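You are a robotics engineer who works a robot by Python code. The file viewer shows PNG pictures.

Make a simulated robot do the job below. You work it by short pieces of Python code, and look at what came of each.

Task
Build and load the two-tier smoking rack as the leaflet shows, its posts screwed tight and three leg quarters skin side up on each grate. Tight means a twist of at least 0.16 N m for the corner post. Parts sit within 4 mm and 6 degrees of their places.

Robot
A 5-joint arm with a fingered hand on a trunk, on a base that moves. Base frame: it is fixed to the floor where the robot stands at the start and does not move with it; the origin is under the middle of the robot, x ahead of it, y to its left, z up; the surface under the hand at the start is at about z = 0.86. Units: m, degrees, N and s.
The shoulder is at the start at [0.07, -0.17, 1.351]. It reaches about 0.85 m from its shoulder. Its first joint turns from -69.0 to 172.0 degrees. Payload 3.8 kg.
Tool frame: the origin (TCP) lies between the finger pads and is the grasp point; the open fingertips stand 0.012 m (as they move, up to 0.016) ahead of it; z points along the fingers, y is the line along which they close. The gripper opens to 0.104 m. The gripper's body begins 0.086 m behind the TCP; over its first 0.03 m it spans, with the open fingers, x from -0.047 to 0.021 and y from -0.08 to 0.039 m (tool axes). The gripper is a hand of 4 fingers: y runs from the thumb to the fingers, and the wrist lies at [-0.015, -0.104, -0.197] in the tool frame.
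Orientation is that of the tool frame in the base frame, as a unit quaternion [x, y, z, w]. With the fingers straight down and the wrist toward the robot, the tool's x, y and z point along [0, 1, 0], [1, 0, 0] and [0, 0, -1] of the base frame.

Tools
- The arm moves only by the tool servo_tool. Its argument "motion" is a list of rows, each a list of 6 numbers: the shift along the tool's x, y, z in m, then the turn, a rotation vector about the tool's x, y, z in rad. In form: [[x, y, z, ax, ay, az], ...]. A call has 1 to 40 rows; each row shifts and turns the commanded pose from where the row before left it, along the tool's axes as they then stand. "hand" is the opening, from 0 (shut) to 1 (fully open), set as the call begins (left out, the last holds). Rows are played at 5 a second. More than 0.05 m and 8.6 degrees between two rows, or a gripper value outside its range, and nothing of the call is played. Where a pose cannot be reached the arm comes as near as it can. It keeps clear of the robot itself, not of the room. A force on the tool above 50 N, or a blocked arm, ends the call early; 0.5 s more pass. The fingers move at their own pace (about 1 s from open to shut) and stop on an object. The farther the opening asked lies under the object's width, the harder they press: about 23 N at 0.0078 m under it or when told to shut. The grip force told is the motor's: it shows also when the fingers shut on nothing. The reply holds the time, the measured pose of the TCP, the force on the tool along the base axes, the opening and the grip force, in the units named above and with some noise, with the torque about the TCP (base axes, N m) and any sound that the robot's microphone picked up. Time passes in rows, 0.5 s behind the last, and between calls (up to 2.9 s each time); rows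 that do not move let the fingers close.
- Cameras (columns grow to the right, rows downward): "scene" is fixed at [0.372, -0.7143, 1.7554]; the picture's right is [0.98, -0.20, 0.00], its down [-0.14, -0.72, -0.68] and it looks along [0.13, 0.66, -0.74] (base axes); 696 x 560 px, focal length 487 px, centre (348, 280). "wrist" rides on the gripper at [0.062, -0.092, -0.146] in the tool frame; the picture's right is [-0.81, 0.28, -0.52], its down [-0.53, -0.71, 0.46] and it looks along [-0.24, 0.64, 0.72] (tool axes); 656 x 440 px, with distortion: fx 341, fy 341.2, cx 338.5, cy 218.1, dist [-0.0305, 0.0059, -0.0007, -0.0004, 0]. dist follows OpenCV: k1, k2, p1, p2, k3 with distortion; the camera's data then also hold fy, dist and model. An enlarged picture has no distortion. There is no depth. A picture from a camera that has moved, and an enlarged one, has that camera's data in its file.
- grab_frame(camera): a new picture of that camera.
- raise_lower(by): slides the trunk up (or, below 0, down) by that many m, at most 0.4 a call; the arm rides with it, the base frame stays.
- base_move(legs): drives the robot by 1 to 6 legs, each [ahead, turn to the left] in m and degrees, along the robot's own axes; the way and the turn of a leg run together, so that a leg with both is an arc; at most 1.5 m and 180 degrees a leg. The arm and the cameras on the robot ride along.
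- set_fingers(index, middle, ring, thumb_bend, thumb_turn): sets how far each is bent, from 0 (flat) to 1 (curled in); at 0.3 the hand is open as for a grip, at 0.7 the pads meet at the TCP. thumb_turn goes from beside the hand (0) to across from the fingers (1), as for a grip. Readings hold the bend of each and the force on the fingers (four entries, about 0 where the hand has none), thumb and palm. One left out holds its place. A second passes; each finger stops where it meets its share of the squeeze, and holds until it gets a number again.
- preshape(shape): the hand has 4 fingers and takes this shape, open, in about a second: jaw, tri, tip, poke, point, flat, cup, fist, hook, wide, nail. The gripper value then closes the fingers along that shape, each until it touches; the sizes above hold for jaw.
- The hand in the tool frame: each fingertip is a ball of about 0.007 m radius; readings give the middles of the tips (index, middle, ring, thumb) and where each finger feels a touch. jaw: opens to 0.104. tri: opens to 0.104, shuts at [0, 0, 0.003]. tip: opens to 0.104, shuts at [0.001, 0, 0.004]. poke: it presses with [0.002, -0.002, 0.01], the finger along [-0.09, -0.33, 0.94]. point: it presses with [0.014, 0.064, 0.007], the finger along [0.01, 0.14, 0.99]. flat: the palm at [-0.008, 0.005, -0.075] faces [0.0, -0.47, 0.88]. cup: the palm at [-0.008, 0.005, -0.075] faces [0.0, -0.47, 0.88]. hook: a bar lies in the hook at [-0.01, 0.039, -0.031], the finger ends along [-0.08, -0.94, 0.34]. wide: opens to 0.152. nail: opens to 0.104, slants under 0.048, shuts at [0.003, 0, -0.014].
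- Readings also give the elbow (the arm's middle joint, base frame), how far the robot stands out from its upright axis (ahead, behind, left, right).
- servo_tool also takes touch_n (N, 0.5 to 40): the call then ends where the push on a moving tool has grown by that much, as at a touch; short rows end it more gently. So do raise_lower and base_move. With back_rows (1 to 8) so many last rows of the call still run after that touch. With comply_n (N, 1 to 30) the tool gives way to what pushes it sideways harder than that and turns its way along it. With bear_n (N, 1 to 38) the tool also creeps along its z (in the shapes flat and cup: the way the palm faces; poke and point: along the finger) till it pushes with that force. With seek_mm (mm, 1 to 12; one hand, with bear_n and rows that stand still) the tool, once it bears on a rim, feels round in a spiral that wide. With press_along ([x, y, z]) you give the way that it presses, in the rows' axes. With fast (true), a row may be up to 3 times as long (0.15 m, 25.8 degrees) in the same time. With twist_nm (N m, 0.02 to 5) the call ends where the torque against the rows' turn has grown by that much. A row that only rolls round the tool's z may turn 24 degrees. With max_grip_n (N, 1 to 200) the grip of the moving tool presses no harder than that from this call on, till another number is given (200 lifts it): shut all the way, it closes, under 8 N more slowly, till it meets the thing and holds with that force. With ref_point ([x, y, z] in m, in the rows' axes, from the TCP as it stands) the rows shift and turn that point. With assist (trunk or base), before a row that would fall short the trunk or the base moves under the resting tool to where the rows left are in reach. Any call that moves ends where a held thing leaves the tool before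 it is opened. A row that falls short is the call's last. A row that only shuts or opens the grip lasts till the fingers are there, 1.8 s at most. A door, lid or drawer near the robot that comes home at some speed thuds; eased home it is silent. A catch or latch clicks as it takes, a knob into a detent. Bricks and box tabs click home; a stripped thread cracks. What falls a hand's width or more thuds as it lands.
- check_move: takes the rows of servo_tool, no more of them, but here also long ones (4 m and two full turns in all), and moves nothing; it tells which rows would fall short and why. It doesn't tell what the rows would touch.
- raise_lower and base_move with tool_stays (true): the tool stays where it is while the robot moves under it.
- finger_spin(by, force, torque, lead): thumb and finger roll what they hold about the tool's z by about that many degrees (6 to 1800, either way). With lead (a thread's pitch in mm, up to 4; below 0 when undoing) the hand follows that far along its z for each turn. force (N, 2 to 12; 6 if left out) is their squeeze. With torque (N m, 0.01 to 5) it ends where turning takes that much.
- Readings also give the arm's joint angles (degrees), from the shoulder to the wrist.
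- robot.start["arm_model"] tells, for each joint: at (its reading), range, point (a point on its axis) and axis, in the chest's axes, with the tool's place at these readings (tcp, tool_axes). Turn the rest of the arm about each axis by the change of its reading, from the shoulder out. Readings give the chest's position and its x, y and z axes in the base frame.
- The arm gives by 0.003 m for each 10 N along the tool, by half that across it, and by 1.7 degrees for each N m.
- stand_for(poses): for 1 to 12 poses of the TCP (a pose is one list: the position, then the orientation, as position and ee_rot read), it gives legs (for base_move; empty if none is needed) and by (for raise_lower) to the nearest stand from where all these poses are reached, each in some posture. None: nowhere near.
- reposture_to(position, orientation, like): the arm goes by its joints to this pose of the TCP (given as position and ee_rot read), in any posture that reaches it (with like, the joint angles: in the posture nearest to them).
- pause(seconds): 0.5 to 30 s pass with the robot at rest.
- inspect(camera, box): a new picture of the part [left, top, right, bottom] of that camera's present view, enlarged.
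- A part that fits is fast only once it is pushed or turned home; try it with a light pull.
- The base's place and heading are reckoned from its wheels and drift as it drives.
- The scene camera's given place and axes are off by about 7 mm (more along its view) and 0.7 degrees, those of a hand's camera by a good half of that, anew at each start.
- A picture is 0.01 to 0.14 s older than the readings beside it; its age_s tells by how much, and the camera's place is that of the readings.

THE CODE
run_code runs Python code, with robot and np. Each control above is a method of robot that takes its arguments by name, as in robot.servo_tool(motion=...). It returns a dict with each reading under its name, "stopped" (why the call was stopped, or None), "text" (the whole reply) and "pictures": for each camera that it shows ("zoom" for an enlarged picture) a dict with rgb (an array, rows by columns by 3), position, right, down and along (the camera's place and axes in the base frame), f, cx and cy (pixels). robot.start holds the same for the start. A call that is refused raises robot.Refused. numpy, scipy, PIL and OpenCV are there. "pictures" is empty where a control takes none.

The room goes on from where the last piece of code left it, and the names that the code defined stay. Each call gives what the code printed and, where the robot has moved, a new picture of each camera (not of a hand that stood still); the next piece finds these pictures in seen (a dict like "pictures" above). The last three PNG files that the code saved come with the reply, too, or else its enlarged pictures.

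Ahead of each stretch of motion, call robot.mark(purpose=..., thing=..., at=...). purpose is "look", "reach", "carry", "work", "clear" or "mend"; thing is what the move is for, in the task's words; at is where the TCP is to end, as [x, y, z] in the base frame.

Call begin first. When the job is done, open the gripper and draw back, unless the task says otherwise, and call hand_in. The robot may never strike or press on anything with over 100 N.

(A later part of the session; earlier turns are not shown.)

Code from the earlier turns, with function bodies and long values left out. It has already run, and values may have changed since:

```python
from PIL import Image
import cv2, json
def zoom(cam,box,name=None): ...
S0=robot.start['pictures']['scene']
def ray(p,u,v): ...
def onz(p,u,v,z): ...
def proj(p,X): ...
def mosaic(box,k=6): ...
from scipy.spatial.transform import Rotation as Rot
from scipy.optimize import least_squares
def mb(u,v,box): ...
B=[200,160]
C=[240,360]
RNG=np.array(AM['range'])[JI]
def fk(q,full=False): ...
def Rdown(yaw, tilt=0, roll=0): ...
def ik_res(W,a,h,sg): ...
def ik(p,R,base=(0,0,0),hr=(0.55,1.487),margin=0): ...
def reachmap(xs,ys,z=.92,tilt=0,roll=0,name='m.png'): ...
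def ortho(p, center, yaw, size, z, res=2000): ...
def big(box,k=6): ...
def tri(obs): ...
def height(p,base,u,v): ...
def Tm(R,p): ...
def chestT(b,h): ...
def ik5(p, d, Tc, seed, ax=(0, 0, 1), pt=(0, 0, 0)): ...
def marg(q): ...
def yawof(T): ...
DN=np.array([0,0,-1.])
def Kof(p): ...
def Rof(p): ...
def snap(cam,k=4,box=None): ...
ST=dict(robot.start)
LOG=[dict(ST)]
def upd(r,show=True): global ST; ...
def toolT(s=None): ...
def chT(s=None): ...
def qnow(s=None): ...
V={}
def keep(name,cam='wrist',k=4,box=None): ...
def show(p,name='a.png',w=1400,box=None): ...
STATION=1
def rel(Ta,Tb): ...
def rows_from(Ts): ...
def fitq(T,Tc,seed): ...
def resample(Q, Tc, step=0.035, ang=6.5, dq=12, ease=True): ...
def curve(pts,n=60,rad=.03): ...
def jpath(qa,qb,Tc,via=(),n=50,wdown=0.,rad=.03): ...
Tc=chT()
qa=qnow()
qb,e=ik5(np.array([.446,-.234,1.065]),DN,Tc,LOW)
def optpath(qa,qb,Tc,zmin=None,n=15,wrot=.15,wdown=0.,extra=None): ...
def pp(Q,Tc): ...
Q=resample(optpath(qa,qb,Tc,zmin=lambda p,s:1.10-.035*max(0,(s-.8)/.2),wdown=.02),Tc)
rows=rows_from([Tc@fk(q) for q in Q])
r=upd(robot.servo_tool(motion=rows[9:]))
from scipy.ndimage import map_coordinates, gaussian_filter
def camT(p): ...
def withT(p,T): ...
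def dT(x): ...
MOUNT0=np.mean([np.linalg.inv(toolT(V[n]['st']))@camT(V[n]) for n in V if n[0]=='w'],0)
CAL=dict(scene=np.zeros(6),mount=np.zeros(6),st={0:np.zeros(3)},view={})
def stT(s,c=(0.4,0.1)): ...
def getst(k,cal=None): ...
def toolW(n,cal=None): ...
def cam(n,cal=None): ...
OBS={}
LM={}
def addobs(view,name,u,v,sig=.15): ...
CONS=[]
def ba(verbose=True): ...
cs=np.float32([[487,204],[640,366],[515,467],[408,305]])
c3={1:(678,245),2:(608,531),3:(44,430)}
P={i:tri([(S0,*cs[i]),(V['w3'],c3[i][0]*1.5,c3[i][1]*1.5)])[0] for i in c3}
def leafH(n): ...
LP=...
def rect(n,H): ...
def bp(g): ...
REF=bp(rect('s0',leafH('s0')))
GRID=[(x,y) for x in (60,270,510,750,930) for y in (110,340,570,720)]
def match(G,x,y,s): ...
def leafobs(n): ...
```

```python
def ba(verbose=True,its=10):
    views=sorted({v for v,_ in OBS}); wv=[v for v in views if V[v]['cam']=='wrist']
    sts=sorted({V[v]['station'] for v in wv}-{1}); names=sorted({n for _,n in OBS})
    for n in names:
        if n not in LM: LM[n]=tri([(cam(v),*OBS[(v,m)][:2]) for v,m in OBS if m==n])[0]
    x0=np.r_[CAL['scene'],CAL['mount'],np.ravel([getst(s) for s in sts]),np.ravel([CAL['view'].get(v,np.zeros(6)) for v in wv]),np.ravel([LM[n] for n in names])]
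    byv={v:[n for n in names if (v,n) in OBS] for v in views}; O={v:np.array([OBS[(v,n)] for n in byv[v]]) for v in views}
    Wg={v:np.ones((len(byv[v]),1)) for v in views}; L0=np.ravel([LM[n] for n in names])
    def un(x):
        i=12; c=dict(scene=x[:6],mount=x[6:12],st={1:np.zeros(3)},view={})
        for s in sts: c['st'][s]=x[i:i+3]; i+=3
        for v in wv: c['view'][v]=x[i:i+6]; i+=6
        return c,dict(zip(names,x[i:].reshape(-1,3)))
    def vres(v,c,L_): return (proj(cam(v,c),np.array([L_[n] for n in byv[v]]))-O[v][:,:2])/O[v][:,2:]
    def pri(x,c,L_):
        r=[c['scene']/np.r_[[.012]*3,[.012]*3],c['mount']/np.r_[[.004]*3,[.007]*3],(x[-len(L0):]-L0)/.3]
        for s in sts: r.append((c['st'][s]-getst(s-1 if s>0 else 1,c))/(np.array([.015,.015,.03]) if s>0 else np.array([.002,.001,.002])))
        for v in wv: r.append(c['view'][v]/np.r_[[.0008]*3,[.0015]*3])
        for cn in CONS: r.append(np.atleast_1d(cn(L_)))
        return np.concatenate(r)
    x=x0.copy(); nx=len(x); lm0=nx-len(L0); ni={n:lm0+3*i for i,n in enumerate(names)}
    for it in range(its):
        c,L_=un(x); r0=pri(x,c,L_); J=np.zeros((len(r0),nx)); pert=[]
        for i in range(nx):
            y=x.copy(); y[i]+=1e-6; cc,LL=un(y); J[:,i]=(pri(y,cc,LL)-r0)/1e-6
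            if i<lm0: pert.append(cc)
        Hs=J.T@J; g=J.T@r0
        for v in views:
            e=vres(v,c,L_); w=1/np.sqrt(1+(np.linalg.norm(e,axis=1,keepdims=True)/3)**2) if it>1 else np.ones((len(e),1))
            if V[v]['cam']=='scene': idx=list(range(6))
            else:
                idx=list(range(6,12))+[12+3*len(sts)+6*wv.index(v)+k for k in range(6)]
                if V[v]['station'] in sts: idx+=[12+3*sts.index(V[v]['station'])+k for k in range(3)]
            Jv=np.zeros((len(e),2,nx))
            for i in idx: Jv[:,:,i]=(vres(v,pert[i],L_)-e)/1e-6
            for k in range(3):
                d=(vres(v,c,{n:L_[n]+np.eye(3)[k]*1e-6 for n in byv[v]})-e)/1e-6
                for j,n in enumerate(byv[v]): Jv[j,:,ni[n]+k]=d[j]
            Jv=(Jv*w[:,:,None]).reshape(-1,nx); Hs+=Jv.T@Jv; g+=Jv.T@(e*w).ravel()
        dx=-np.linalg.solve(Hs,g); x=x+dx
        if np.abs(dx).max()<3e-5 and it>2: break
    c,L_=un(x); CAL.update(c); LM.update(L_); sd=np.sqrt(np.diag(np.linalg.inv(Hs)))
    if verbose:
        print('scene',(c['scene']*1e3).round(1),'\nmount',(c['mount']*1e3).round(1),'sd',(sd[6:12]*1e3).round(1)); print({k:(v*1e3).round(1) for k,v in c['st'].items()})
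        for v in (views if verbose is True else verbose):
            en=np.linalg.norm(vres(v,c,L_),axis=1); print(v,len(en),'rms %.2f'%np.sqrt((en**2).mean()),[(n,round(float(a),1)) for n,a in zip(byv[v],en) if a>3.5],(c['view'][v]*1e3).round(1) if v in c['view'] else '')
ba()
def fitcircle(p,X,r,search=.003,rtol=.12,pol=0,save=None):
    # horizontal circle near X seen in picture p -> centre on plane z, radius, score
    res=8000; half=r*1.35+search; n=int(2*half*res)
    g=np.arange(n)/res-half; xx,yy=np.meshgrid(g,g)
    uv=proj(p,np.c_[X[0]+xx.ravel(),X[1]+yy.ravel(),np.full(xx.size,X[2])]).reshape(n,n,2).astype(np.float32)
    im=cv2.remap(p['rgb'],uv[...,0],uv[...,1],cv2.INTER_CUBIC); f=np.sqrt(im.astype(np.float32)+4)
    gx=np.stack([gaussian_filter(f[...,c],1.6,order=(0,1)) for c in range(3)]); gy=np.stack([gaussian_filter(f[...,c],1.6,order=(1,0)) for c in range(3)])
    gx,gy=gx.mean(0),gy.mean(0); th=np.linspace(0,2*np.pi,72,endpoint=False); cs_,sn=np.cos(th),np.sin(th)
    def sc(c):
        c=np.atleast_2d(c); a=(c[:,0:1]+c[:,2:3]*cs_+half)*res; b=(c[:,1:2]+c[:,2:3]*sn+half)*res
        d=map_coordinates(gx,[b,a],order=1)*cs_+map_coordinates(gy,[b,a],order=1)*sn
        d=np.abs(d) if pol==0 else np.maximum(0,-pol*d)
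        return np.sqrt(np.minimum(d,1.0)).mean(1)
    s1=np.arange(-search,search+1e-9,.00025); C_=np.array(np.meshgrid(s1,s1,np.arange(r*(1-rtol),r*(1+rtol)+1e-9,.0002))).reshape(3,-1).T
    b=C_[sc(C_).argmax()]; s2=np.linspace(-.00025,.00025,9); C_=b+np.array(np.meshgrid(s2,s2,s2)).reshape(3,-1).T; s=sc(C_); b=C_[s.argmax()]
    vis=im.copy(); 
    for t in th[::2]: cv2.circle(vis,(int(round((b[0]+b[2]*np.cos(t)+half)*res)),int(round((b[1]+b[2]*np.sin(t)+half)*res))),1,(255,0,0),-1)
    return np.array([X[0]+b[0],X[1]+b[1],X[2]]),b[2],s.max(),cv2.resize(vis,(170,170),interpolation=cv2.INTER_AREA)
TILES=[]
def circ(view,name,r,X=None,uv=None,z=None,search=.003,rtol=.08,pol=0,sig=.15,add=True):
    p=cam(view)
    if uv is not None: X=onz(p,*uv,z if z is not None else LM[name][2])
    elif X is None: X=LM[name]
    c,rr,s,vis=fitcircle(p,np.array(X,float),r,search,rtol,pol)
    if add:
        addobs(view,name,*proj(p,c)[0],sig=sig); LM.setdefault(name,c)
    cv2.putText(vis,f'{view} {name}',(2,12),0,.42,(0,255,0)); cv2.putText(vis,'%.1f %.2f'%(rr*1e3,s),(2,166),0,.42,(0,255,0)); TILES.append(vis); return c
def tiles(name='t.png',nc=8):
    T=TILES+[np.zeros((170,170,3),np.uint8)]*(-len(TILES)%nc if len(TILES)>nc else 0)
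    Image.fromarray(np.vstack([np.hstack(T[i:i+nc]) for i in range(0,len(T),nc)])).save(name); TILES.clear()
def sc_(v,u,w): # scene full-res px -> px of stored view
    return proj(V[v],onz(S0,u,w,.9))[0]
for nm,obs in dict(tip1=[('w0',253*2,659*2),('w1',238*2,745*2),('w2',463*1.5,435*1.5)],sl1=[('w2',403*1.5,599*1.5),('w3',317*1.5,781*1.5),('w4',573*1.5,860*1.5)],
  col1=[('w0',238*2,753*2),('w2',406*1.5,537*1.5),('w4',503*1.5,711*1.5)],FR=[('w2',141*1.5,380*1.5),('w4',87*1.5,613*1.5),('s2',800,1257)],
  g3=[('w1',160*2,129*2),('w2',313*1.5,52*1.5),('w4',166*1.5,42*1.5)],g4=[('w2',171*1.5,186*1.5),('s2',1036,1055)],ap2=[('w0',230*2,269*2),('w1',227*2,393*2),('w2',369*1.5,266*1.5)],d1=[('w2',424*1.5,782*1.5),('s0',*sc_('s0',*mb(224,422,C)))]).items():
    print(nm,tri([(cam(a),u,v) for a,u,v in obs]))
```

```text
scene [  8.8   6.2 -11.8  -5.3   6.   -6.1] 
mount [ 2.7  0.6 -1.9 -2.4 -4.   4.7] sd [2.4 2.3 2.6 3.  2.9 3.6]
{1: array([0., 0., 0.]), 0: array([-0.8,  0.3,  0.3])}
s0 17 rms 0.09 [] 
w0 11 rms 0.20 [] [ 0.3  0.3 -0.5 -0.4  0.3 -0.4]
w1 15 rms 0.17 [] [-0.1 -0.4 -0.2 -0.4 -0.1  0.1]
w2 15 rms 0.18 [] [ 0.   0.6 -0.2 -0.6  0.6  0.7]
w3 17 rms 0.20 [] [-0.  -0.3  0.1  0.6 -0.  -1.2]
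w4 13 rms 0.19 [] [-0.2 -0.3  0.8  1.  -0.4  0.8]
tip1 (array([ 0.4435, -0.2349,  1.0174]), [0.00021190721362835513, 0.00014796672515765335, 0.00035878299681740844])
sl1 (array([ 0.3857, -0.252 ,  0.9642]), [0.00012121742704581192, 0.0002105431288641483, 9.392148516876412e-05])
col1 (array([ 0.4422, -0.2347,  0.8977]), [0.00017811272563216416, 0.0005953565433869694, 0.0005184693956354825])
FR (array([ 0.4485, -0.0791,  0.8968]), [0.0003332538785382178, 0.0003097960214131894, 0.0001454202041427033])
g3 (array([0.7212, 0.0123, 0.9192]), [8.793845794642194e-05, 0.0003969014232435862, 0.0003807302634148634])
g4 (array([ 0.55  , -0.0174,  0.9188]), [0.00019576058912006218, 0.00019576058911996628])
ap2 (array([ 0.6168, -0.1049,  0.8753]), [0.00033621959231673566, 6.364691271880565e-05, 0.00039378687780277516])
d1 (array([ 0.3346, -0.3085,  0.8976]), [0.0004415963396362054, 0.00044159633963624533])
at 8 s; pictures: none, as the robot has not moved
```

```python
def so(u,v,bx,z): return onz(cam('s0'),*sc_('s0',*mb(u,v,bx)),z)
for nm,X in dict(col1=so(525,160,C,.897),col2=so(609,306,C,.897),col3=so(698,464,C,.897),col4=so(794,636,C,.897),
    sl1=so(350,126,C,.964),sl2=so(431,284,C,.964),sl3=so(520,454,C,.964),sl4=so(617,639,C,.964),d1=so(224,422,C,.897),d2=so(355,710,C,.897),
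    NR=so(235,1105,B,.897),FL=so(461,290,B,.897),FR=onz(cam('s2'),800,1257,.897),NL=onz(cam('s2'),165,634,.897),
    g1=so(618,153,B,.919),g2=so(962,77,B,.919),g3=so(1357,670,B,.919),g4=so(947,785,B,.919),gt=so(683,456,B,.919),ap1=so(1084,72,B,.875),ap2=so(1164,1006,B,.875)).items():
    LM[nm]=X; print(nm,X)
RAD=dict(col=.0142,sl=.0108,d=.0200,NR=.011,FL=.011,FR=.011,NL=.011,g=.0133,gt=.0115,ap=.0255)
def rad(n): return RAD.get(n) or RAD[n.rstrip('0123456789')]
vis=dict(s0='col2 col3 col4 sl1 sl2 sl3 sl4 d1 d2 NR FL g1 g2 g3 g4 gt ap1 ap2',s1='col1 FR',s2='NL FL FR',w0='col1 col2 ap2',w1='col1 col2 col3 g3 ap2',w2='col1 col2 col3 col4 sl1 sl2 sl3 d1 FR g3 g4 ap2',w3='col2 col3 sl1 sl2 sl3 ap2',w4='col1 sl1 sl2 sl4 FR g3 ap2')
for v,ns in vis.items():
    for n in ns.split(): circ(v,n,rad(n),rtol=.06)
tiles()
```

```text
col1 [ 0.4423 -0.2353  0.897 ]
col2 [ 0.4599 -0.2924  0.897 ]
col3 [ 0.477  -0.3497  0.897 ]
col4 [ 0.4939 -0.4072  0.897 ]
sl1 [ 0.3862 -0.2516  0.964 ]
sl2 [ 0.403  -0.3092  0.964 ]
sl3 [ 0.4201 -0.3664  0.964 ]
sl4 [ 0.4373 -0.4236  0.964 ]
d1 [ 0.335 -0.308  0.897]
d2 [ 0.3635 -0.4037  0.897 ]
NR [ 0.2746 -0.0987  0.897 ]
FL [0.3981 0.3376 0.897 ]
FR [ 0.4485 -0.0791  0.897 ]
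NL [0.224  0.3177 0.897 ]
g1 [0.4802 0.3973 0.919 ]
g2 [0.6525 0.4267 0.919 ]
g3 [0.7221 0.0108 0.919 ]
g4 [ 0.5502 -0.0176  0.919 ]
gt [0.4789 0.1837 0.919 ]
ap1 [0.7292 0.4799 0.875 ]
ap2 [ 0.6163 -0.1034  0.875 ]
at 8 s; pictures: t.png
```

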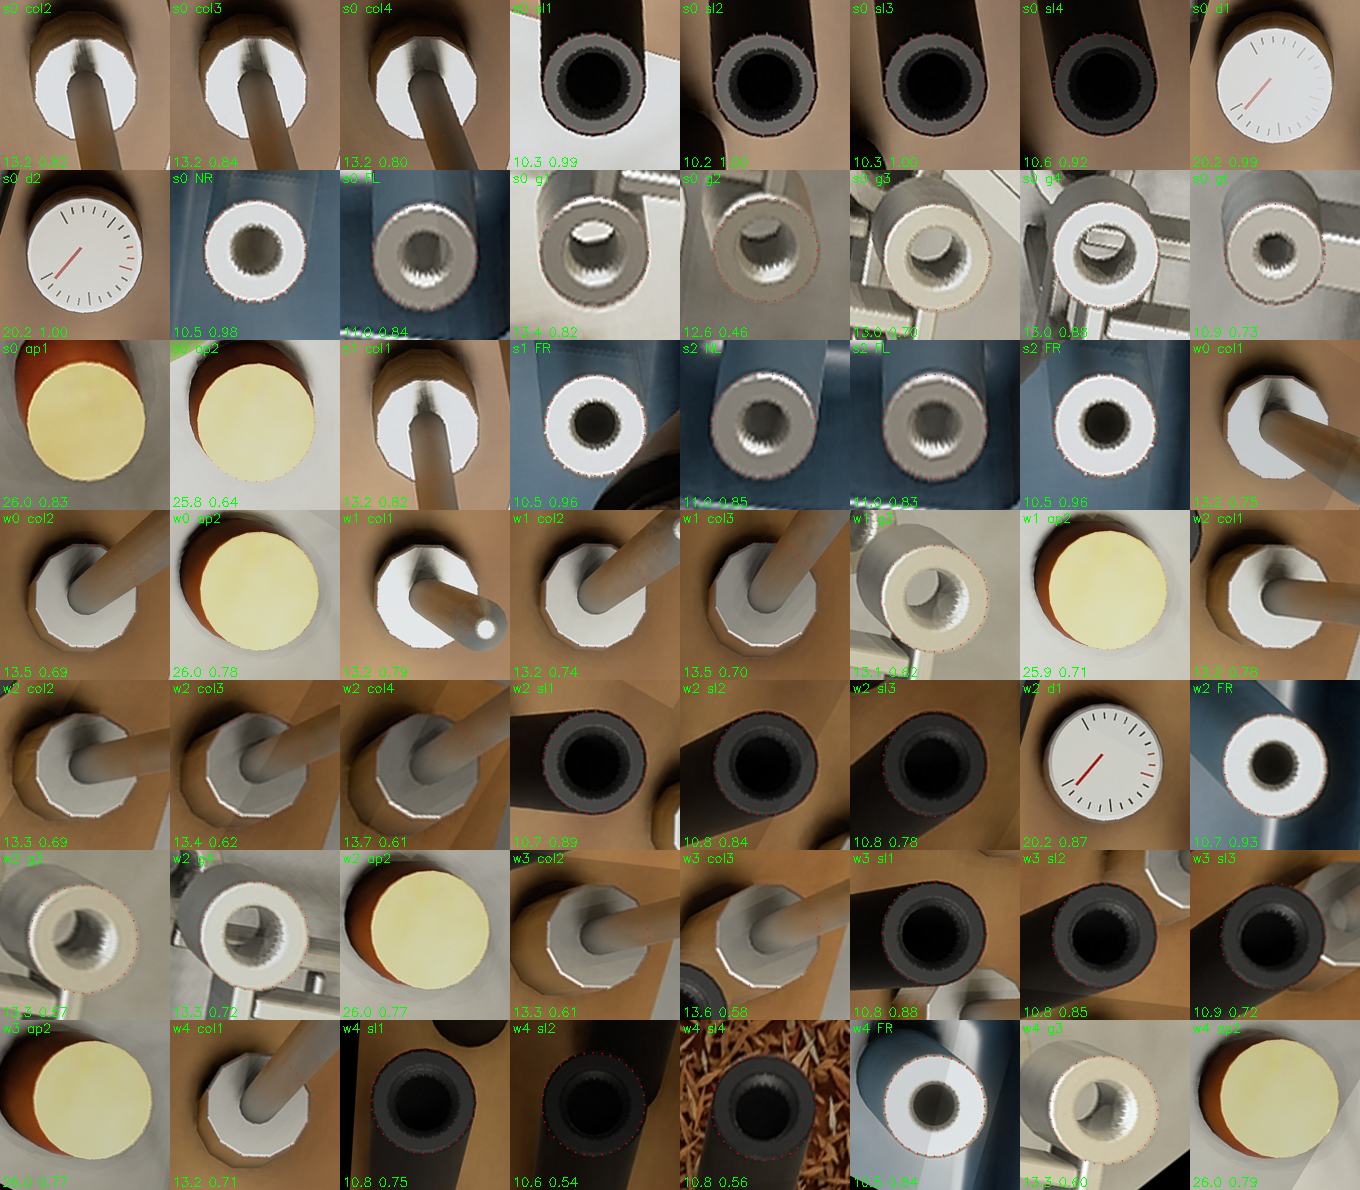

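```python
RAD['col']=.0133
for v,nm,u,w,k in [('w0','tip1',253,659,2),('w1','tip1',238,745,2),('w2','tip1',463,435,1.5),('w4','tip1',620,639,1.5),('w3','tip1',347,563,1.5),('w0','tip2',543,706,2),('w1','tip2',434,768,2),('w2','tip2',587,474,1.5)]:
    addobs(v,nm,u*k,w*k,sig=.4)
def level(*ns,s=.0002): return lambda L_: np.array([L_[n][2]-L_[ns[0]][2] for n in ns[1:]])/s
def rectc(a,b,c,d): return lambda L_: np.r_[(L_[a]+L_[c]-L_[b]-L_[d])[:2],np.linalg.norm(L_[a]-L_[c])-np.linalg.norm(L_[b]-L_[d])]/.0002
dist=lambda L_,a,b: np.linalg.norm(L_[a]-L_[b])
CONS[:]=[level('col1','col2','col3','col4'),level('sl1','sl2','sl3','sl4'),level('d1','d2'),level('NR','FR','FL','NL'),level('g1','g2','g3','g4'),level('g1','gt',s=.003),level('ap1','ap2'),
  rectc('NR','FR','FL','NL'),rectc('g1','g2','g3','g4'),lambda L_: np.array([dist(L_,'NR','FR')-dist(L_,'g4','g3'),dist(L_,'NR','NL')-dist(L_,'g4','g1')])/.0003,
  lambda L_: np.r_[(L_['tip1']-L_['col1'])[:2],(L_['tip2']-L_['col2'])[:2]]/.001]
ba()
for n in sorted(LM):
    if n[0]!='L': print(n,LM[n])
print(dist(LM,'NR','FR'),dist(LM,'NR','NL'),dist(LM,'col1','col4'),dist(LM,'sl1','sl4'))
def drawball(im,p,X,r,col=(255,0,0)):
    d=X-p['position']; a=np.cross(d,[0,0,1.]); a/=np.linalg.norm(a); b=np.cross(d,a); b/=np.linalg.norm(b)
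    for u in proj(p,np.array([X+r*(a*np.cos(t)+b*np.sin(t)) for t in np.linspace(0,6.28,40)])): cv2.circle(im,tuple(int(round(c)) for c in u),1,col,-1)
p=cam('w4'); im=p['rgb'].copy(); Tw=toolW('w4')
for t in np.array(V['w4']['st']['fingertips'])[[0,3]]: drawball(im,p,Tw[:3,:3]@t+Tw[:3,3],.007)
show(im,'a.png',900,(850,650,1250,1150))
for s in LOG: print(rel(chT(s)@fk(qnow(s)),toolT(s))*1e3)
```

```text
scene [  6.    4.  -11.2  -7.4   9.7  -7.9] 
mount [ 1.7  0.3 -1.9 -0.2 -0.1  4.6] sd [2.3 2.2 2.4 2.  2.  2.3]
{1: array([0., 0., 0.]), 0: array([-0.8,  0.1,  0. ])}
s0 35 rms 0.25 [] 
s1 2 rms 0.14 [] 
s2 3 rms 0.27 [] 
w0 16 rms 0.52 [] [ 0.   0.6 -0.7 -0.8  0.2 -0.5]
w1 22 rms 0.38 [] [ 0.  -0.7 -0.3 -0.9 -0.4  0.3]
w2 29 rms 0.58 [] [ 0.2  0.4 -0.1 -0.4  0.1  1.4]
w3 24 rms 0.47 [] [-0.1 -0.2  0.1  1.3  0.5 -2.5]
w4 21 rms 0.78 [] [-0.2 -0.1  0.8  0.8 -0.3  1.5]
FL [0.3998 0.3362 0.8968]
FR [ 0.4498 -0.0792  0.8967]
NL [0.2259 0.3153 0.8968]
NR [ 0.276  -0.1001  0.8968]
ap1 [0.7299 0.4716 0.8785]
ap2 [ 0.6173 -0.1072  0.8785]
col1 [ 0.444  -0.2348  0.8983]
col2 [ 0.461  -0.2922  0.8983]
col3 [ 0.4779 -0.3495  0.8984]
col4 [ 0.495  -0.4068  0.8984]
d1 [ 0.336  -0.3085  0.8983]
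d2 [ 0.3644 -0.4039  0.8983]
g1 [0.4817 0.3953 0.9183]
g2 [0.6542 0.4246 0.9183]
g3 [0.7242 0.0121 0.9183]
g4 [ 0.5517 -0.0172  0.9183]
gt [0.4804 0.1831 0.9183]
sl1 [ 0.3868 -0.2521  0.9645]
sl2 [ 0.4037 -0.3092  0.9645]
sl3 [ 0.4208 -0.3665  0.9644]
sl4 [ 0.4379 -0.4233  0.9644]
tip1 [ 0.444  -0.2348  1.0188]
tip2 [ 0.4611 -0.2921  1.0178]
0.17509933880382125 0.41840805487918586 0.17935309978893735 0.17865542012914673
[ 0.407  -0.8383 -0.8731 -0.059  -0.0948 -0.0717]
[-0.1228  1.2047  0.0198  0.8245 -0.1948 -0.0714]
[-1.0208  0.562  -0.6456  1.1326  0.8013 -0.8471]
[-0.3527  1.2702 -0.0992 -2.0043 -0.1946 -0.0718]
[ 0.3969 -0.609   1.6458  1.8266  0.1521  0.3127]
[ 1.3206  0.2091 -0.347  -0.1437 -0.2153  0.9699]
at 8 s; pictures: a.png
```

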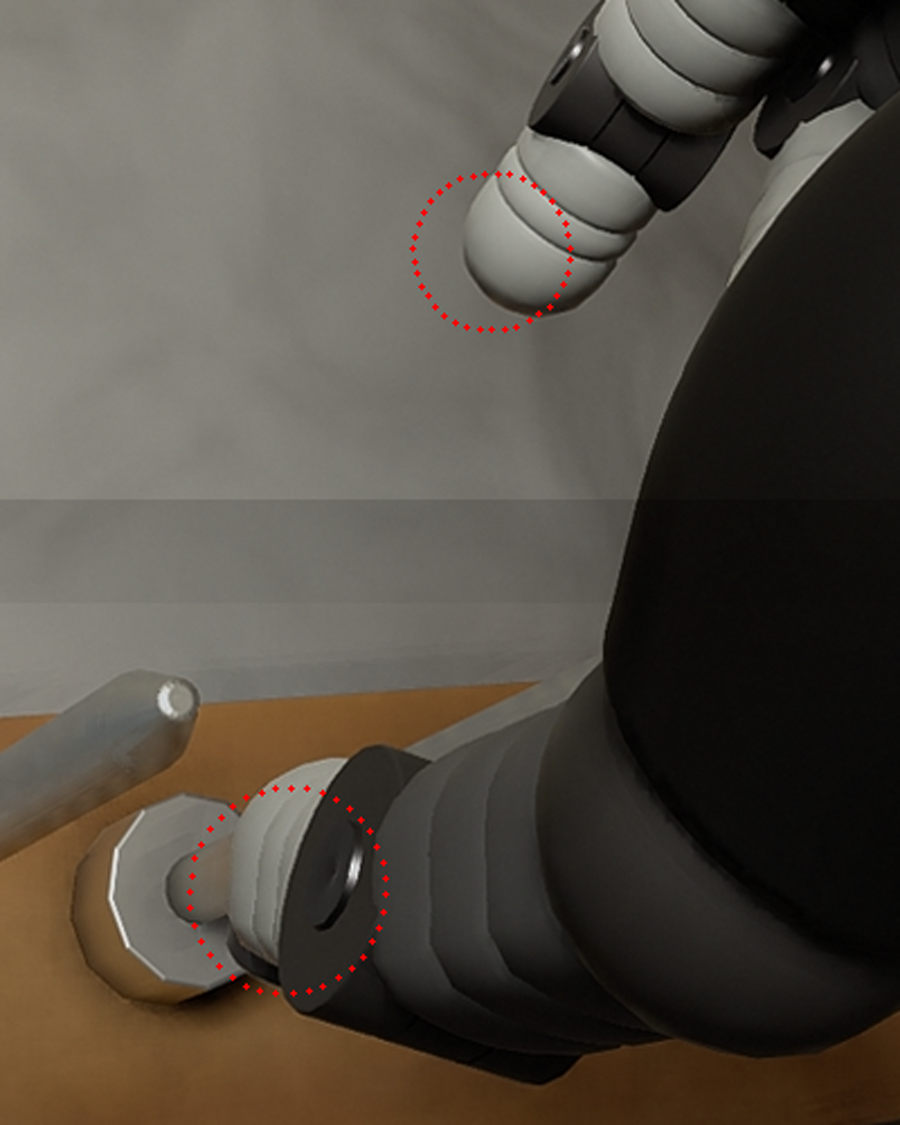

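```python
FT=[('w4',0,850+541/2.25,650+238/2.25),('w4',3,850+331/2.25,650+858/2.25)]
import inspect as _i
def ftres(c):
    r=[]
    for v,i,u,w in FT:
        p=withT(V[v],MOUNT0@dT(c['mount'])); X=np.array(V[v]['st']['fingertips'][i]); d=ray(p,u,w); e=X-p['position']; e=e-d*(e@d); r+=list(e/.0008)
    return np.array(r)
EXTRA=[ftres]
def ba(verbose=True,its=10):
    views=sorted({v for v,_ in OBS}); wv=[v for v in views if V[v]['cam']=='wrist']
    sts=sorted({V[v]['station'] for v in wv}-{1}); names=sorted({n for _,n in OBS})
    for n in names:
        if n not in LM: LM[n]=tri([(cam(v),*OBS[(v,m)][:2]) for v,m in OBS if m==n])[0]
    x0=np.r_[CAL['scene'],CAL['mount'],np.ravel([getst(s) for s in sts]),np.ravel([CAL['view'].get(v,np.zeros(6)) for v in wv]),np.ravel([LM[n] for n in names])]
    byv={v:[n for n in names if (v,n) in OBS] for v in views}; O={v:np.array([OBS[(v,n)] for n in byv[v]]) for v in views}
    L0=np.ravel([LM[n] for n in names])
    def un(x):
        i=12; c=dict(scene=x[:6],mount=x[6:12],st={1:np.zeros(3)},view={})
        for s in sts: c['st'][s]=x[i:i+3]; i+=3
        for v in wv: c['view'][v]=x[i:i+6]; i+=6
        return c,dict(zip(names,x[i:].reshape(-1,3)))
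    def vres(v,c,L_): return (proj(cam(v,c),np.array([L_[n] for n in byv[v]]))-O[v][:,:2])/O[v][:,2:]
    def pri(x,c,L_):
        r=[c['scene']/np.r_[[.012]*3,[.012]*3],c['mount']/np.r_[[.004]*3,[.007]*3],(x[-len(L0):]-L0)/.3]
        for s in sts: r.append((c['st'][s]-getst(s-1 if s>0 else 1,c))/(np.array([.015,.015,.03]) if s>0 else np.array([.002,.001,.002])))
        for v in wv: r.append(c['view'][v]/np.r_[[.0008]*3,[.0015]*3])
        for cn in CONS: r.append(np.atleast_1d(cn(L_)))
        for ex in EXTRA: r.append(ex(c))
        return np.concatenate(r)
    x=x0.copy(); nx=len(x); lm0=nx-len(L0); ni={n:lm0+3*i for i,n in enumerate(names)}
    for it in range(its):
        c,L_=un(x); r0=pri(x,c,L_); J=np.zeros((len(r0),nx)); pert=[]
        for i in range(nx):
            y=x.copy(); y[i]+=1e-6; cc,LL=un(y); J[:,i]=(pri(y,cc,LL)-r0)/1e-6
            if i<lm0: pert.append(cc)
        Hs=J.T@J; g=J.T@r0
        for v in views:
            e=vres(v,c,L_); w=1/np.sqrt(1+(np.linalg.norm(e,axis=1,keepdims=True)/3)**2) if it>1 else np.ones((len(e),1))
            if V[v]['cam']=='scene': idx=list(range(6))
            else:
                idx=list(range(6,12))+[12+3*len(sts)+6*wv.index(v)+k for k in range(6)]
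                if V[v]['station'] in sts: idx+=[12+3*sts.index(V[v]['station'])+k for k in range(3)]
            Jv=np.zeros((len(e),2,nx))
            for i in idx: Jv[:,:,i]=(vres(v,pert[i],L_)-e)/1e-6
            for k in range(3):
                d=(vres(v,c,{n:L_[n]+np.eye(3)[k]*1e-6 for n in byv[v]})-e)/1e-6
                for j,n in enumerate(byv[v]): Jv[j,:,ni[n]+k]=d[j]
            Jv=(Jv*w[:,:,None]).reshape(-1,nx); Hs+=Jv.T@Jv; g+=Jv.T@(e*w).ravel()
        dx=-np.linalg.solve(Hs,g); x=x+dx
        if np.abs(dx).max()<3e-5 and it>2: break
    c,L_=un(x); CAL.update(c); LM.update(L_); sd=np.sqrt(np.diag(np.linalg.inv(Hs)))
    if verbose:
        print('scene',(c['scene']*1e3).round(1),'\nmount',(c['mount']*1e3).round(1),'sd',(sd[6:12]*1e3).round(1)); print({k:(v*1e3).round(1) for k,v in c['st'].items()})
        for v in (views if verbose is True else verbose):
            en=np.linalg.norm(vres(v,c,L_),axis=1); print(v,len(en),'rms %.2f'%np.sqrt((en**2).mean()),[(n,round(float(a),1)) for n,a in zip(byv[v],en) if a>3.5],(c['view'][v]*1e3).round(1) if v in c['view'] else '')
ba(); print(ftres(CAL))
for n in 'tip1 col1 FR NR g1 sl1'.split(): print(n,LM[n])
for v,bx,nm in(('w0',(1150,700,1750,1750),'a.png'),):
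    p=cam(v); im=p['rgb'].copy(); Tw=toolW(v)
    for t in np.array(V[v]['st']['fingertips']): drawball(im,p,Tw[:3,:3]@t+Tw[:3,3],.007)
    show(im,nm,700,bx)
keep('s3','scene',6,(280,280,396,373)); p=cam('s3'); im=p['rgb'].copy(); Tw=toolW('w4')
for t in np.array(V['w4']['st']['fingertips'])[[0,3]]: drawball(im,p,Tw[:3,:3]@t+Tw[:3,3],.007)
show(im,'b.png',1200)
```

```text
scene [ 3.9  3.5 -7.6 -7.2  9.3 -8.3] 
mount [-1.8  1.6 -2.9  0.1 -0.5  4.4] sd [0.6 0.8 1.9 2.  2.  2.3]
{1: array([0., 0., 0.]), 0: array([-0.2,  0.4,  0.1])}
s0 35 rms 0.25 [] 
s1 2 rms 0.13 [] 
s2 3 rms 0.27 [] 
w0 16 rms 0.53 [] [ 0.1  0.6 -0.6 -0.8  0.1 -0.4]
w1 22 rms 0.38 [] [ 0.1 -0.6 -0.1 -0.9 -0.5  0.4]
w2 29 rms 0.58 [] [ 0.5  1.2  0.1 -0.5  0.1  1.3]
w3 24 rms 0.48 [] [-0.5 -0.7 -0.7  1.2  0.8 -2.5]
w4 21 rms 0.78 [] [-0.5 -0.   0.9  0.8 -0.4  1.5]
[ 1.0572 -0.196   0.6064 -0.7642 -0.5321 -0.0881]
tip1 [ 0.4421 -0.232   1.0173]
col1 [ 0.4421 -0.232   0.8969]
FR [ 0.4479 -0.0765  0.8954]
NR [ 0.2742 -0.0975  0.8954]
g1 [0.4794 0.3976 0.9169]
sl1 [ 0.385  -0.2493  0.963 ]
at 8 s; pictures: a.png, b.png
```

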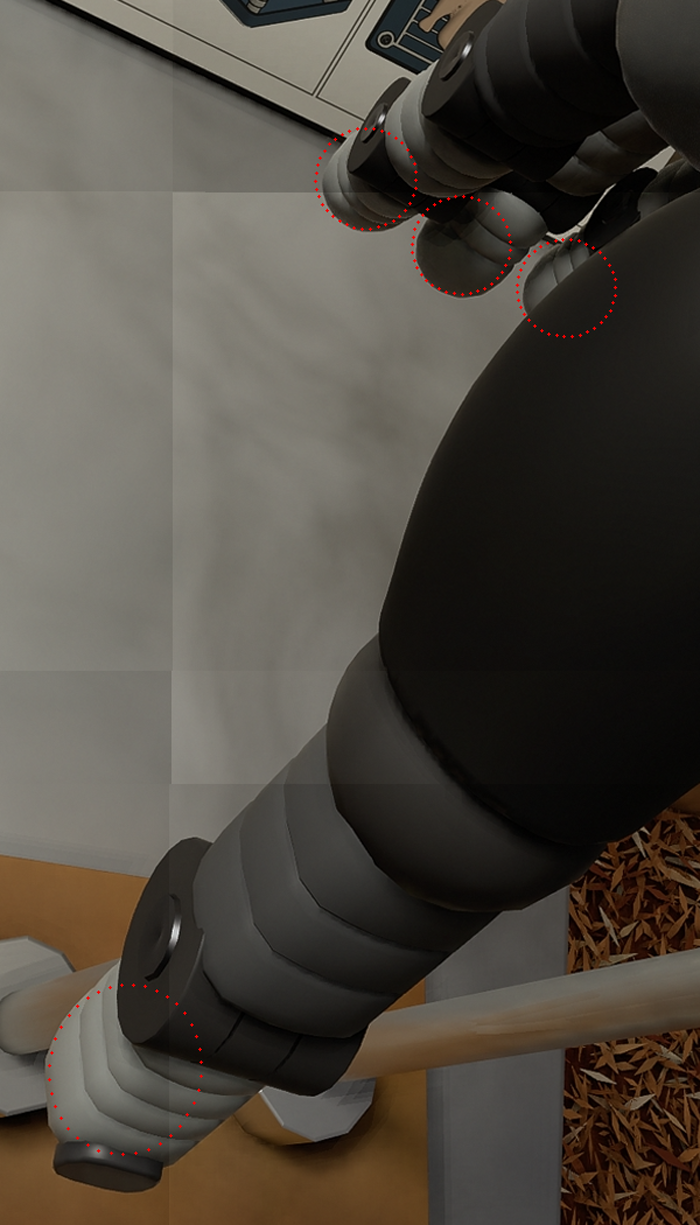

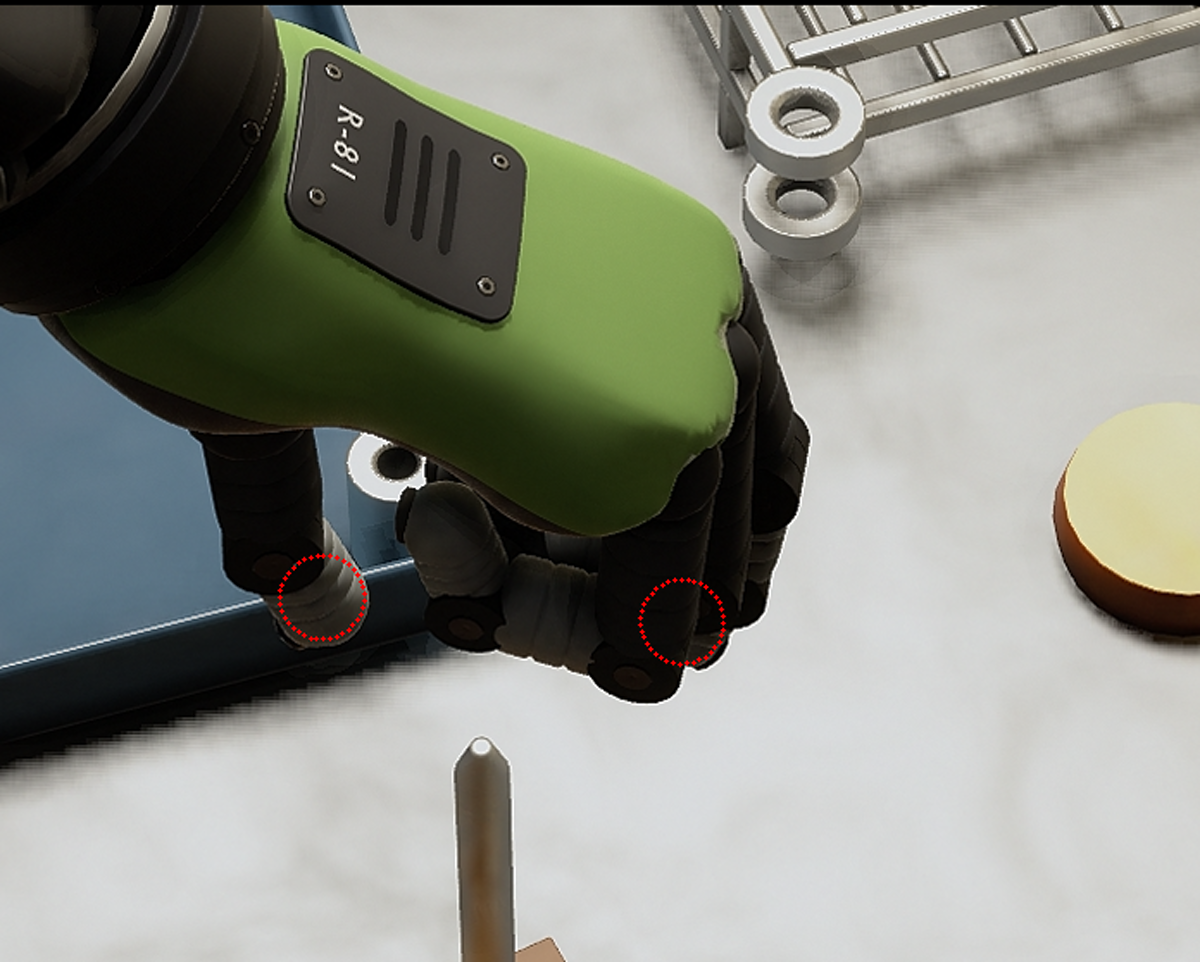

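```python
CONS.append(lambda L_: np.array([dist(L_,'col1','col4')-.18,dist(L_,'NR','NL')-.42])/np.array([.0003,.001]))
ba(verbose=[])
for n in 'tip1 col1 FR NR g1 sl1'.split(): print(n,LM[n])
IB=2; IT=2   # log index of last base move / trunk move
def chest():
    # averaged chest pose in the world frame
    Ts=[chT(s) for s in LOG[IB+1:]] or [chT()]; Tz_=[chT(s) for s in LOG[IT:]]
    p=np.mean([T[:3,3] for T in Ts],0); p[2]=np.mean([T[2,3] for T in Tz_])
    R=Rot.from_matrix([T[:3,:3] for T in Ts]).mean().as_matrix()
    return stT(getst(STATION))@Tm(R,p)
def now(): return chest()@fk(qnow())
def line(p,via=(),d=DN,ax=(0,0,1),pt=(0,0,0),n=30,rad=.02,q=None,Tc=None):
    Tc=chest() if Tc is None else Tc; q=qnow() if q is None else q; T=Tc@fk(q); d0=T[:3,:3]@np.array(ax,float)
    P=curve([T[:3,:3]@np.array(pt,float)+T[:3,3],*via,p],n,rad); Q=[q]
    for s,x in zip(np.linspace(0,1,n)[1:],P[1:]):
        dd=d0+(np.array(d)-d0)*min(1,s*1.5); dd/=np.linalg.norm(dd); q,e=ik5(x,dd,Tc,q,ax,pt); assert e<1e-4,('no ik',x,e); Q.append(q)
    return np.array(Q)
def play(Q,step=.035,ang=6.5,hold=0,check=True,ease=True,show=True,**kw):
    Tc=chest(); Qr=resample(Q,Tc,step,ang,ease=ease); m=min(marg(q) for q in Qr); assert m>0,('limit',m)
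    rows=rows_from([Tc@fk(q) for q in Qr])+[[0]*6]*hold
    if check:
        t=robot.check_move(motion=rows)['text']; assert t.startswith('every row'),t
    r=upd(robot.servo_tool(motion=rows,**kw),show)
    if show:
        T=now(); print('   rows',len(rows),'now',T[:3,3],'err',(rel(T,Tc@fk(Qr[-1]))*1e3).round(1))
        ex=[l for l in r['text'].split('\n') if l.split(':')[0] not in STD]
        if ex: print('   ',ex)
    return r
STD={'clock','position','ee_rot','force','wrist_torque','width','grasp_force','shape','bend','finger forces','fingertips','joint angles','elbow','trunk travel left (down, up)','robot x, y, heading','stands out','chest position','chest axes',"joints allow a turn about the tool's z of"}
def grip(h,n=1,**kw):
    r=upd(robot.servo_tool(motion=[[0]*6]*n,hand=h,**kw)); print('   ',r['finger forces'],r['fingertips'],[l for l in r['text'].split('\n') if l.split(':')[0] not in STD]); return r
print(chest(),now())
tgt=np.r_[LM['col1'][:2],1.001]
robot.mark(purpose='reach',thing='corner post',at=tgt.tolist())
play(line(tgt,via=[tgt+[0,0,.035]]),step=.02,hand=.3)
keep('w5',k=4,box=(180,180,480,420)); p=cam('w5'); show(p,'a.png',1000)
```

```text
tip1 [ 0.4424 -0.2317  1.017 ]
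col1 [ 0.4424 -0.2317  0.8961]
FR [ 0.4482 -0.0756  0.8945]
NR [ 0.2738 -0.0967  0.8946]
g1 [0.4798 0.4005 0.9162]
sl1 [ 0.3851 -0.2491  0.9624]
[[ 1.     -0.      0.0002 -0.1407]
 [ 0.      1.      0.     -0.0005]
 [-0.0002  0.      1.      1.4617]
 [ 0.      0.      0.      1.    ]] [[ 0.2501  0.9682 -0.006   0.4481]
 [ 0.9682 -0.2501  0.0008 -0.2338]
 [-0.0008 -0.006  -1.      1.0654]
 [ 0.      0.      0.      1.    ]]
t 9.8 stop None p [0.4436, -0.2309, 0.9998] yaw -12.9 zax [ 0.     0.003 -1.   ] F [0.7, -0.2, 0.5] Tq [0.01, 0.01, -0.01] w 0.0282 g 0.1 q [17.2, 8.1, 0.0, 88.3, 0.0, -69.3, 13.1] chest [-0.1413, -0.0014, 1.4608]
   rows 5 now [ 0.4433 -0.2316  0.9998] err [-0.4 -0.8 -1.2  1.2 -2.1 -0.7]
at 10 s; pictures: scene, wrist, a.png
```

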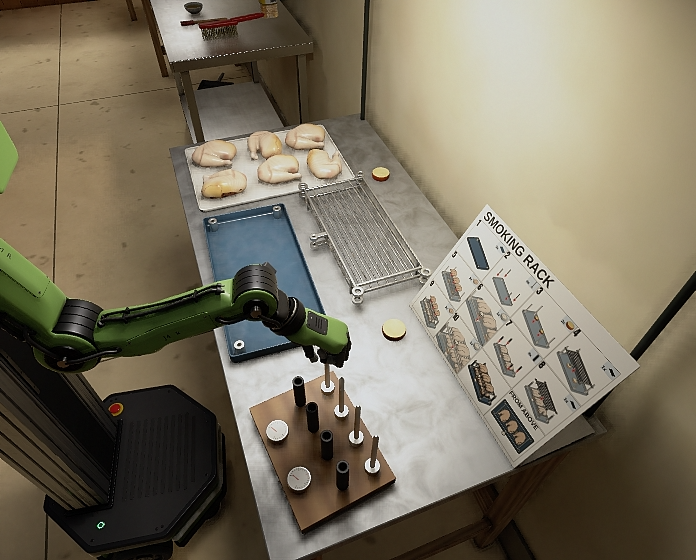

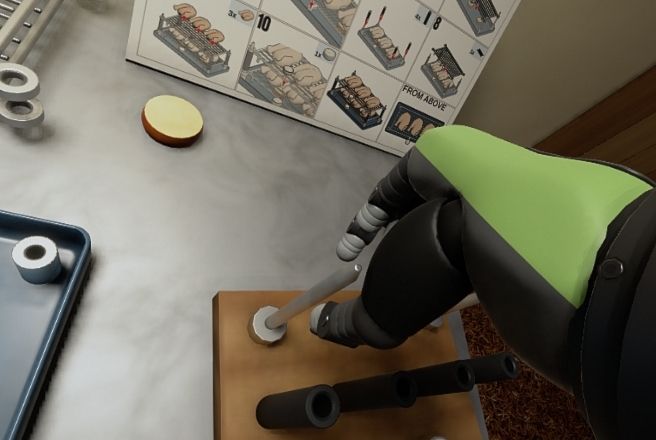

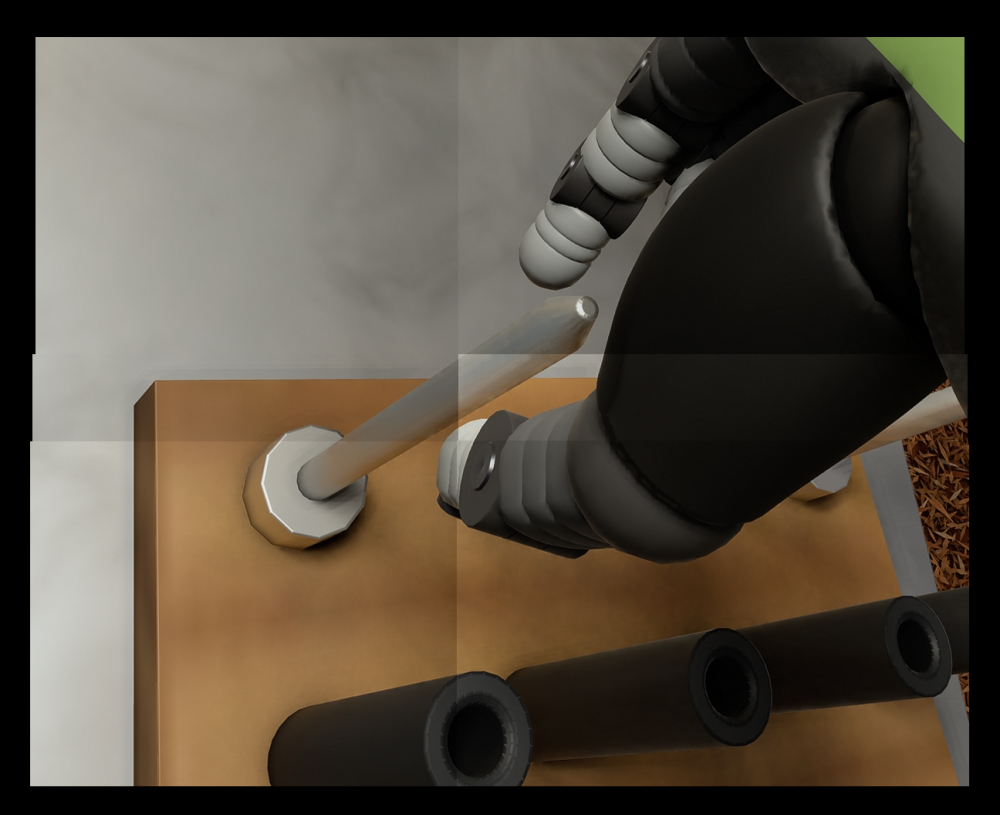

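```python
def tcam(v): return withT(V[v],MOUNT0@dT(CAL['mount']))   # camera in the tool frame
s=V['w5']['rgb'].shape[1]/1000
print('tip in tool',onz(tcam('w5'),586*s,308*s,-(1.017-.9998)), ST['fingertips'])
c=circ('w5','col1',.0133,add=False); print(c,np.linalg.inv(toolW('w5'))@np.r_[c,1]); TILES.clear()
robot.mark(purpose='reach',thing='corner post',at=tgt.tolist())
grip(0,2,max_grip_n=12)
```

```text
tip in tool [-0.0001 -0.0006 -0.0172] [[0.0002, 0.022, 0.0039], [-0.0089, -0.0043, -0.047], [-0.0254, -0.0075, -0.0547], [0.0003, -0.024, 0.0037]]
[ 0.4423 -0.2307  0.8961] [-0.0006 -0.0007  0.1031  1.    ]
t 11.9 stop None p [0.4437, -0.2312, 0.9995] yaw -12.9 zax [ 0.     0.003 -1.   ] F [-0.3, 0.1, 0.1] Tq [-0.01, 0.01, 0.0] w 0.0055 g 12.0 q [17.1, 8.1, 0.0, 88.3, 0.0, -69.3, 13.1] chest [-0.1412, -0.0015, 1.4608]
    [11.7, 0.0, 0.0, 0.1, 11.6, 0.0] [[0.0009, 0.0101, 0.0039], [-0.0078, -0.0029, -0.0544], [-0.0242, -0.0071, -0.0612], [0.0004, -0.0099, 0.0034]] ['mean force: [0.01, -0.04, 0.14]', 'touch: [[0.0012, 0.0048, 0.0037], -, -, [0.0011, -0.0057, 0.0024]]']
at 12 s; pictures: scene, wrist
```

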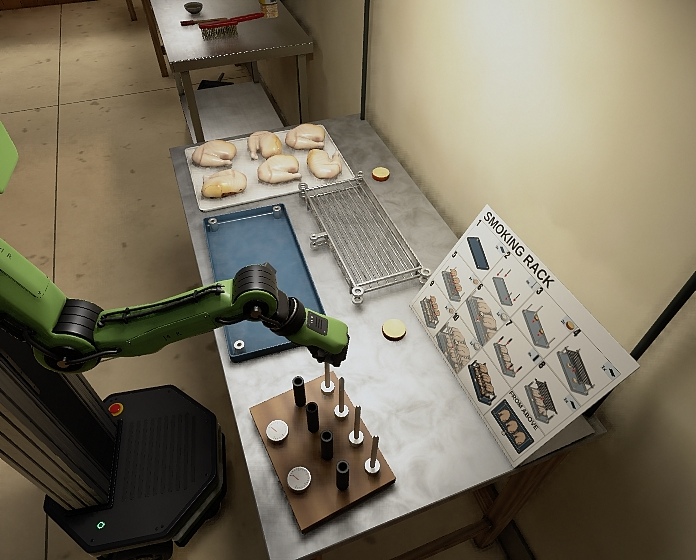

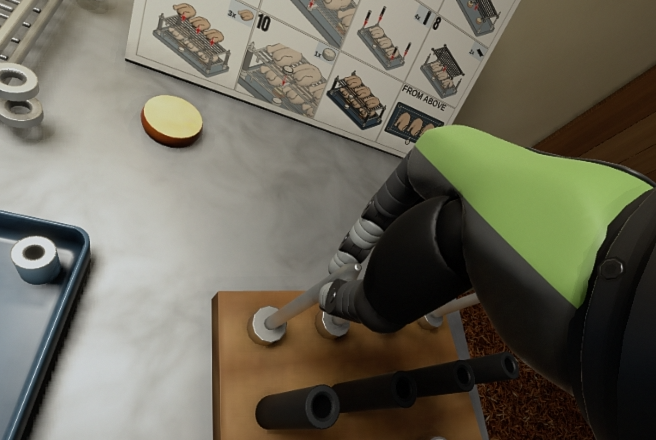

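```python
p0=now()[:3,3]; tgt=np.r_[LM['FR'][:2],1.06]
robot.mark(purpose='carry',thing='corner post',at=[*LM['FR'][:2],1.012])
play(line(p0+[0,0,.024]),step=.012,ease=False)
play(line(tgt,via=[p0+[0,0,.06]],rad=.025),step=.03,hold=2)
keep('w6',k=4,box=(180,180,480,420)); show(V['w6'],'a.png',1000)
keep('s4','scene',6,(262,250,378,343)); show(V['s4'],'b.png',1000)
```

```text
t 12.7 stop None p [0.442, -0.2328, 1.0234] yaw -13.1 zax [ 0.001 -0.004 -1.   ] F [-0.7, 0.0, -1.5] Tq [-0.01, -0.02, 0.0] w 0.0049 g 12.6 q [17.8, 8.5, 0.0, 92.4, 0.0, -74.0, 13.1] chest [-0.1411, -0.0015, 1.4608]
   rows 2 now [ 0.4415 -0.233   1.024 ] err [1.5 0.5 1.2 2.7 3.9 2.4]
    ['touch: [[0.0006, 0.0044, 0.0044], -, -, [0.0012, -0.0053, 0.003]]']
t 14.8 stop None p [0.4467, -0.0751, 1.0602] yaw 14.4 zax [ 0.006  0.001 -1.   ] F [-0.6, 0.7, -1.6] Tq [-0.02, -0.03, 0.02] w 0.0049 g 11.9 q [21.7, -8.9, 0.0, 93.8, 0.0, -79.3, -13.9] chest [-0.1412, -0.0016, 1.4608]
   rows 10 now [ 0.4473 -0.0756  1.0593] err [-0.2  0.8 -0.7  4.2  1.6  1.4]
    ['mean force: [0.1, 0.42, -1.76]', 'touch: [[0.0001, 0.0048, 0.0041], -, -, [0.0007, -0.0051, 0.0022]]']
at 15 s; pictures: scene, wrist, a.png, b.png
```

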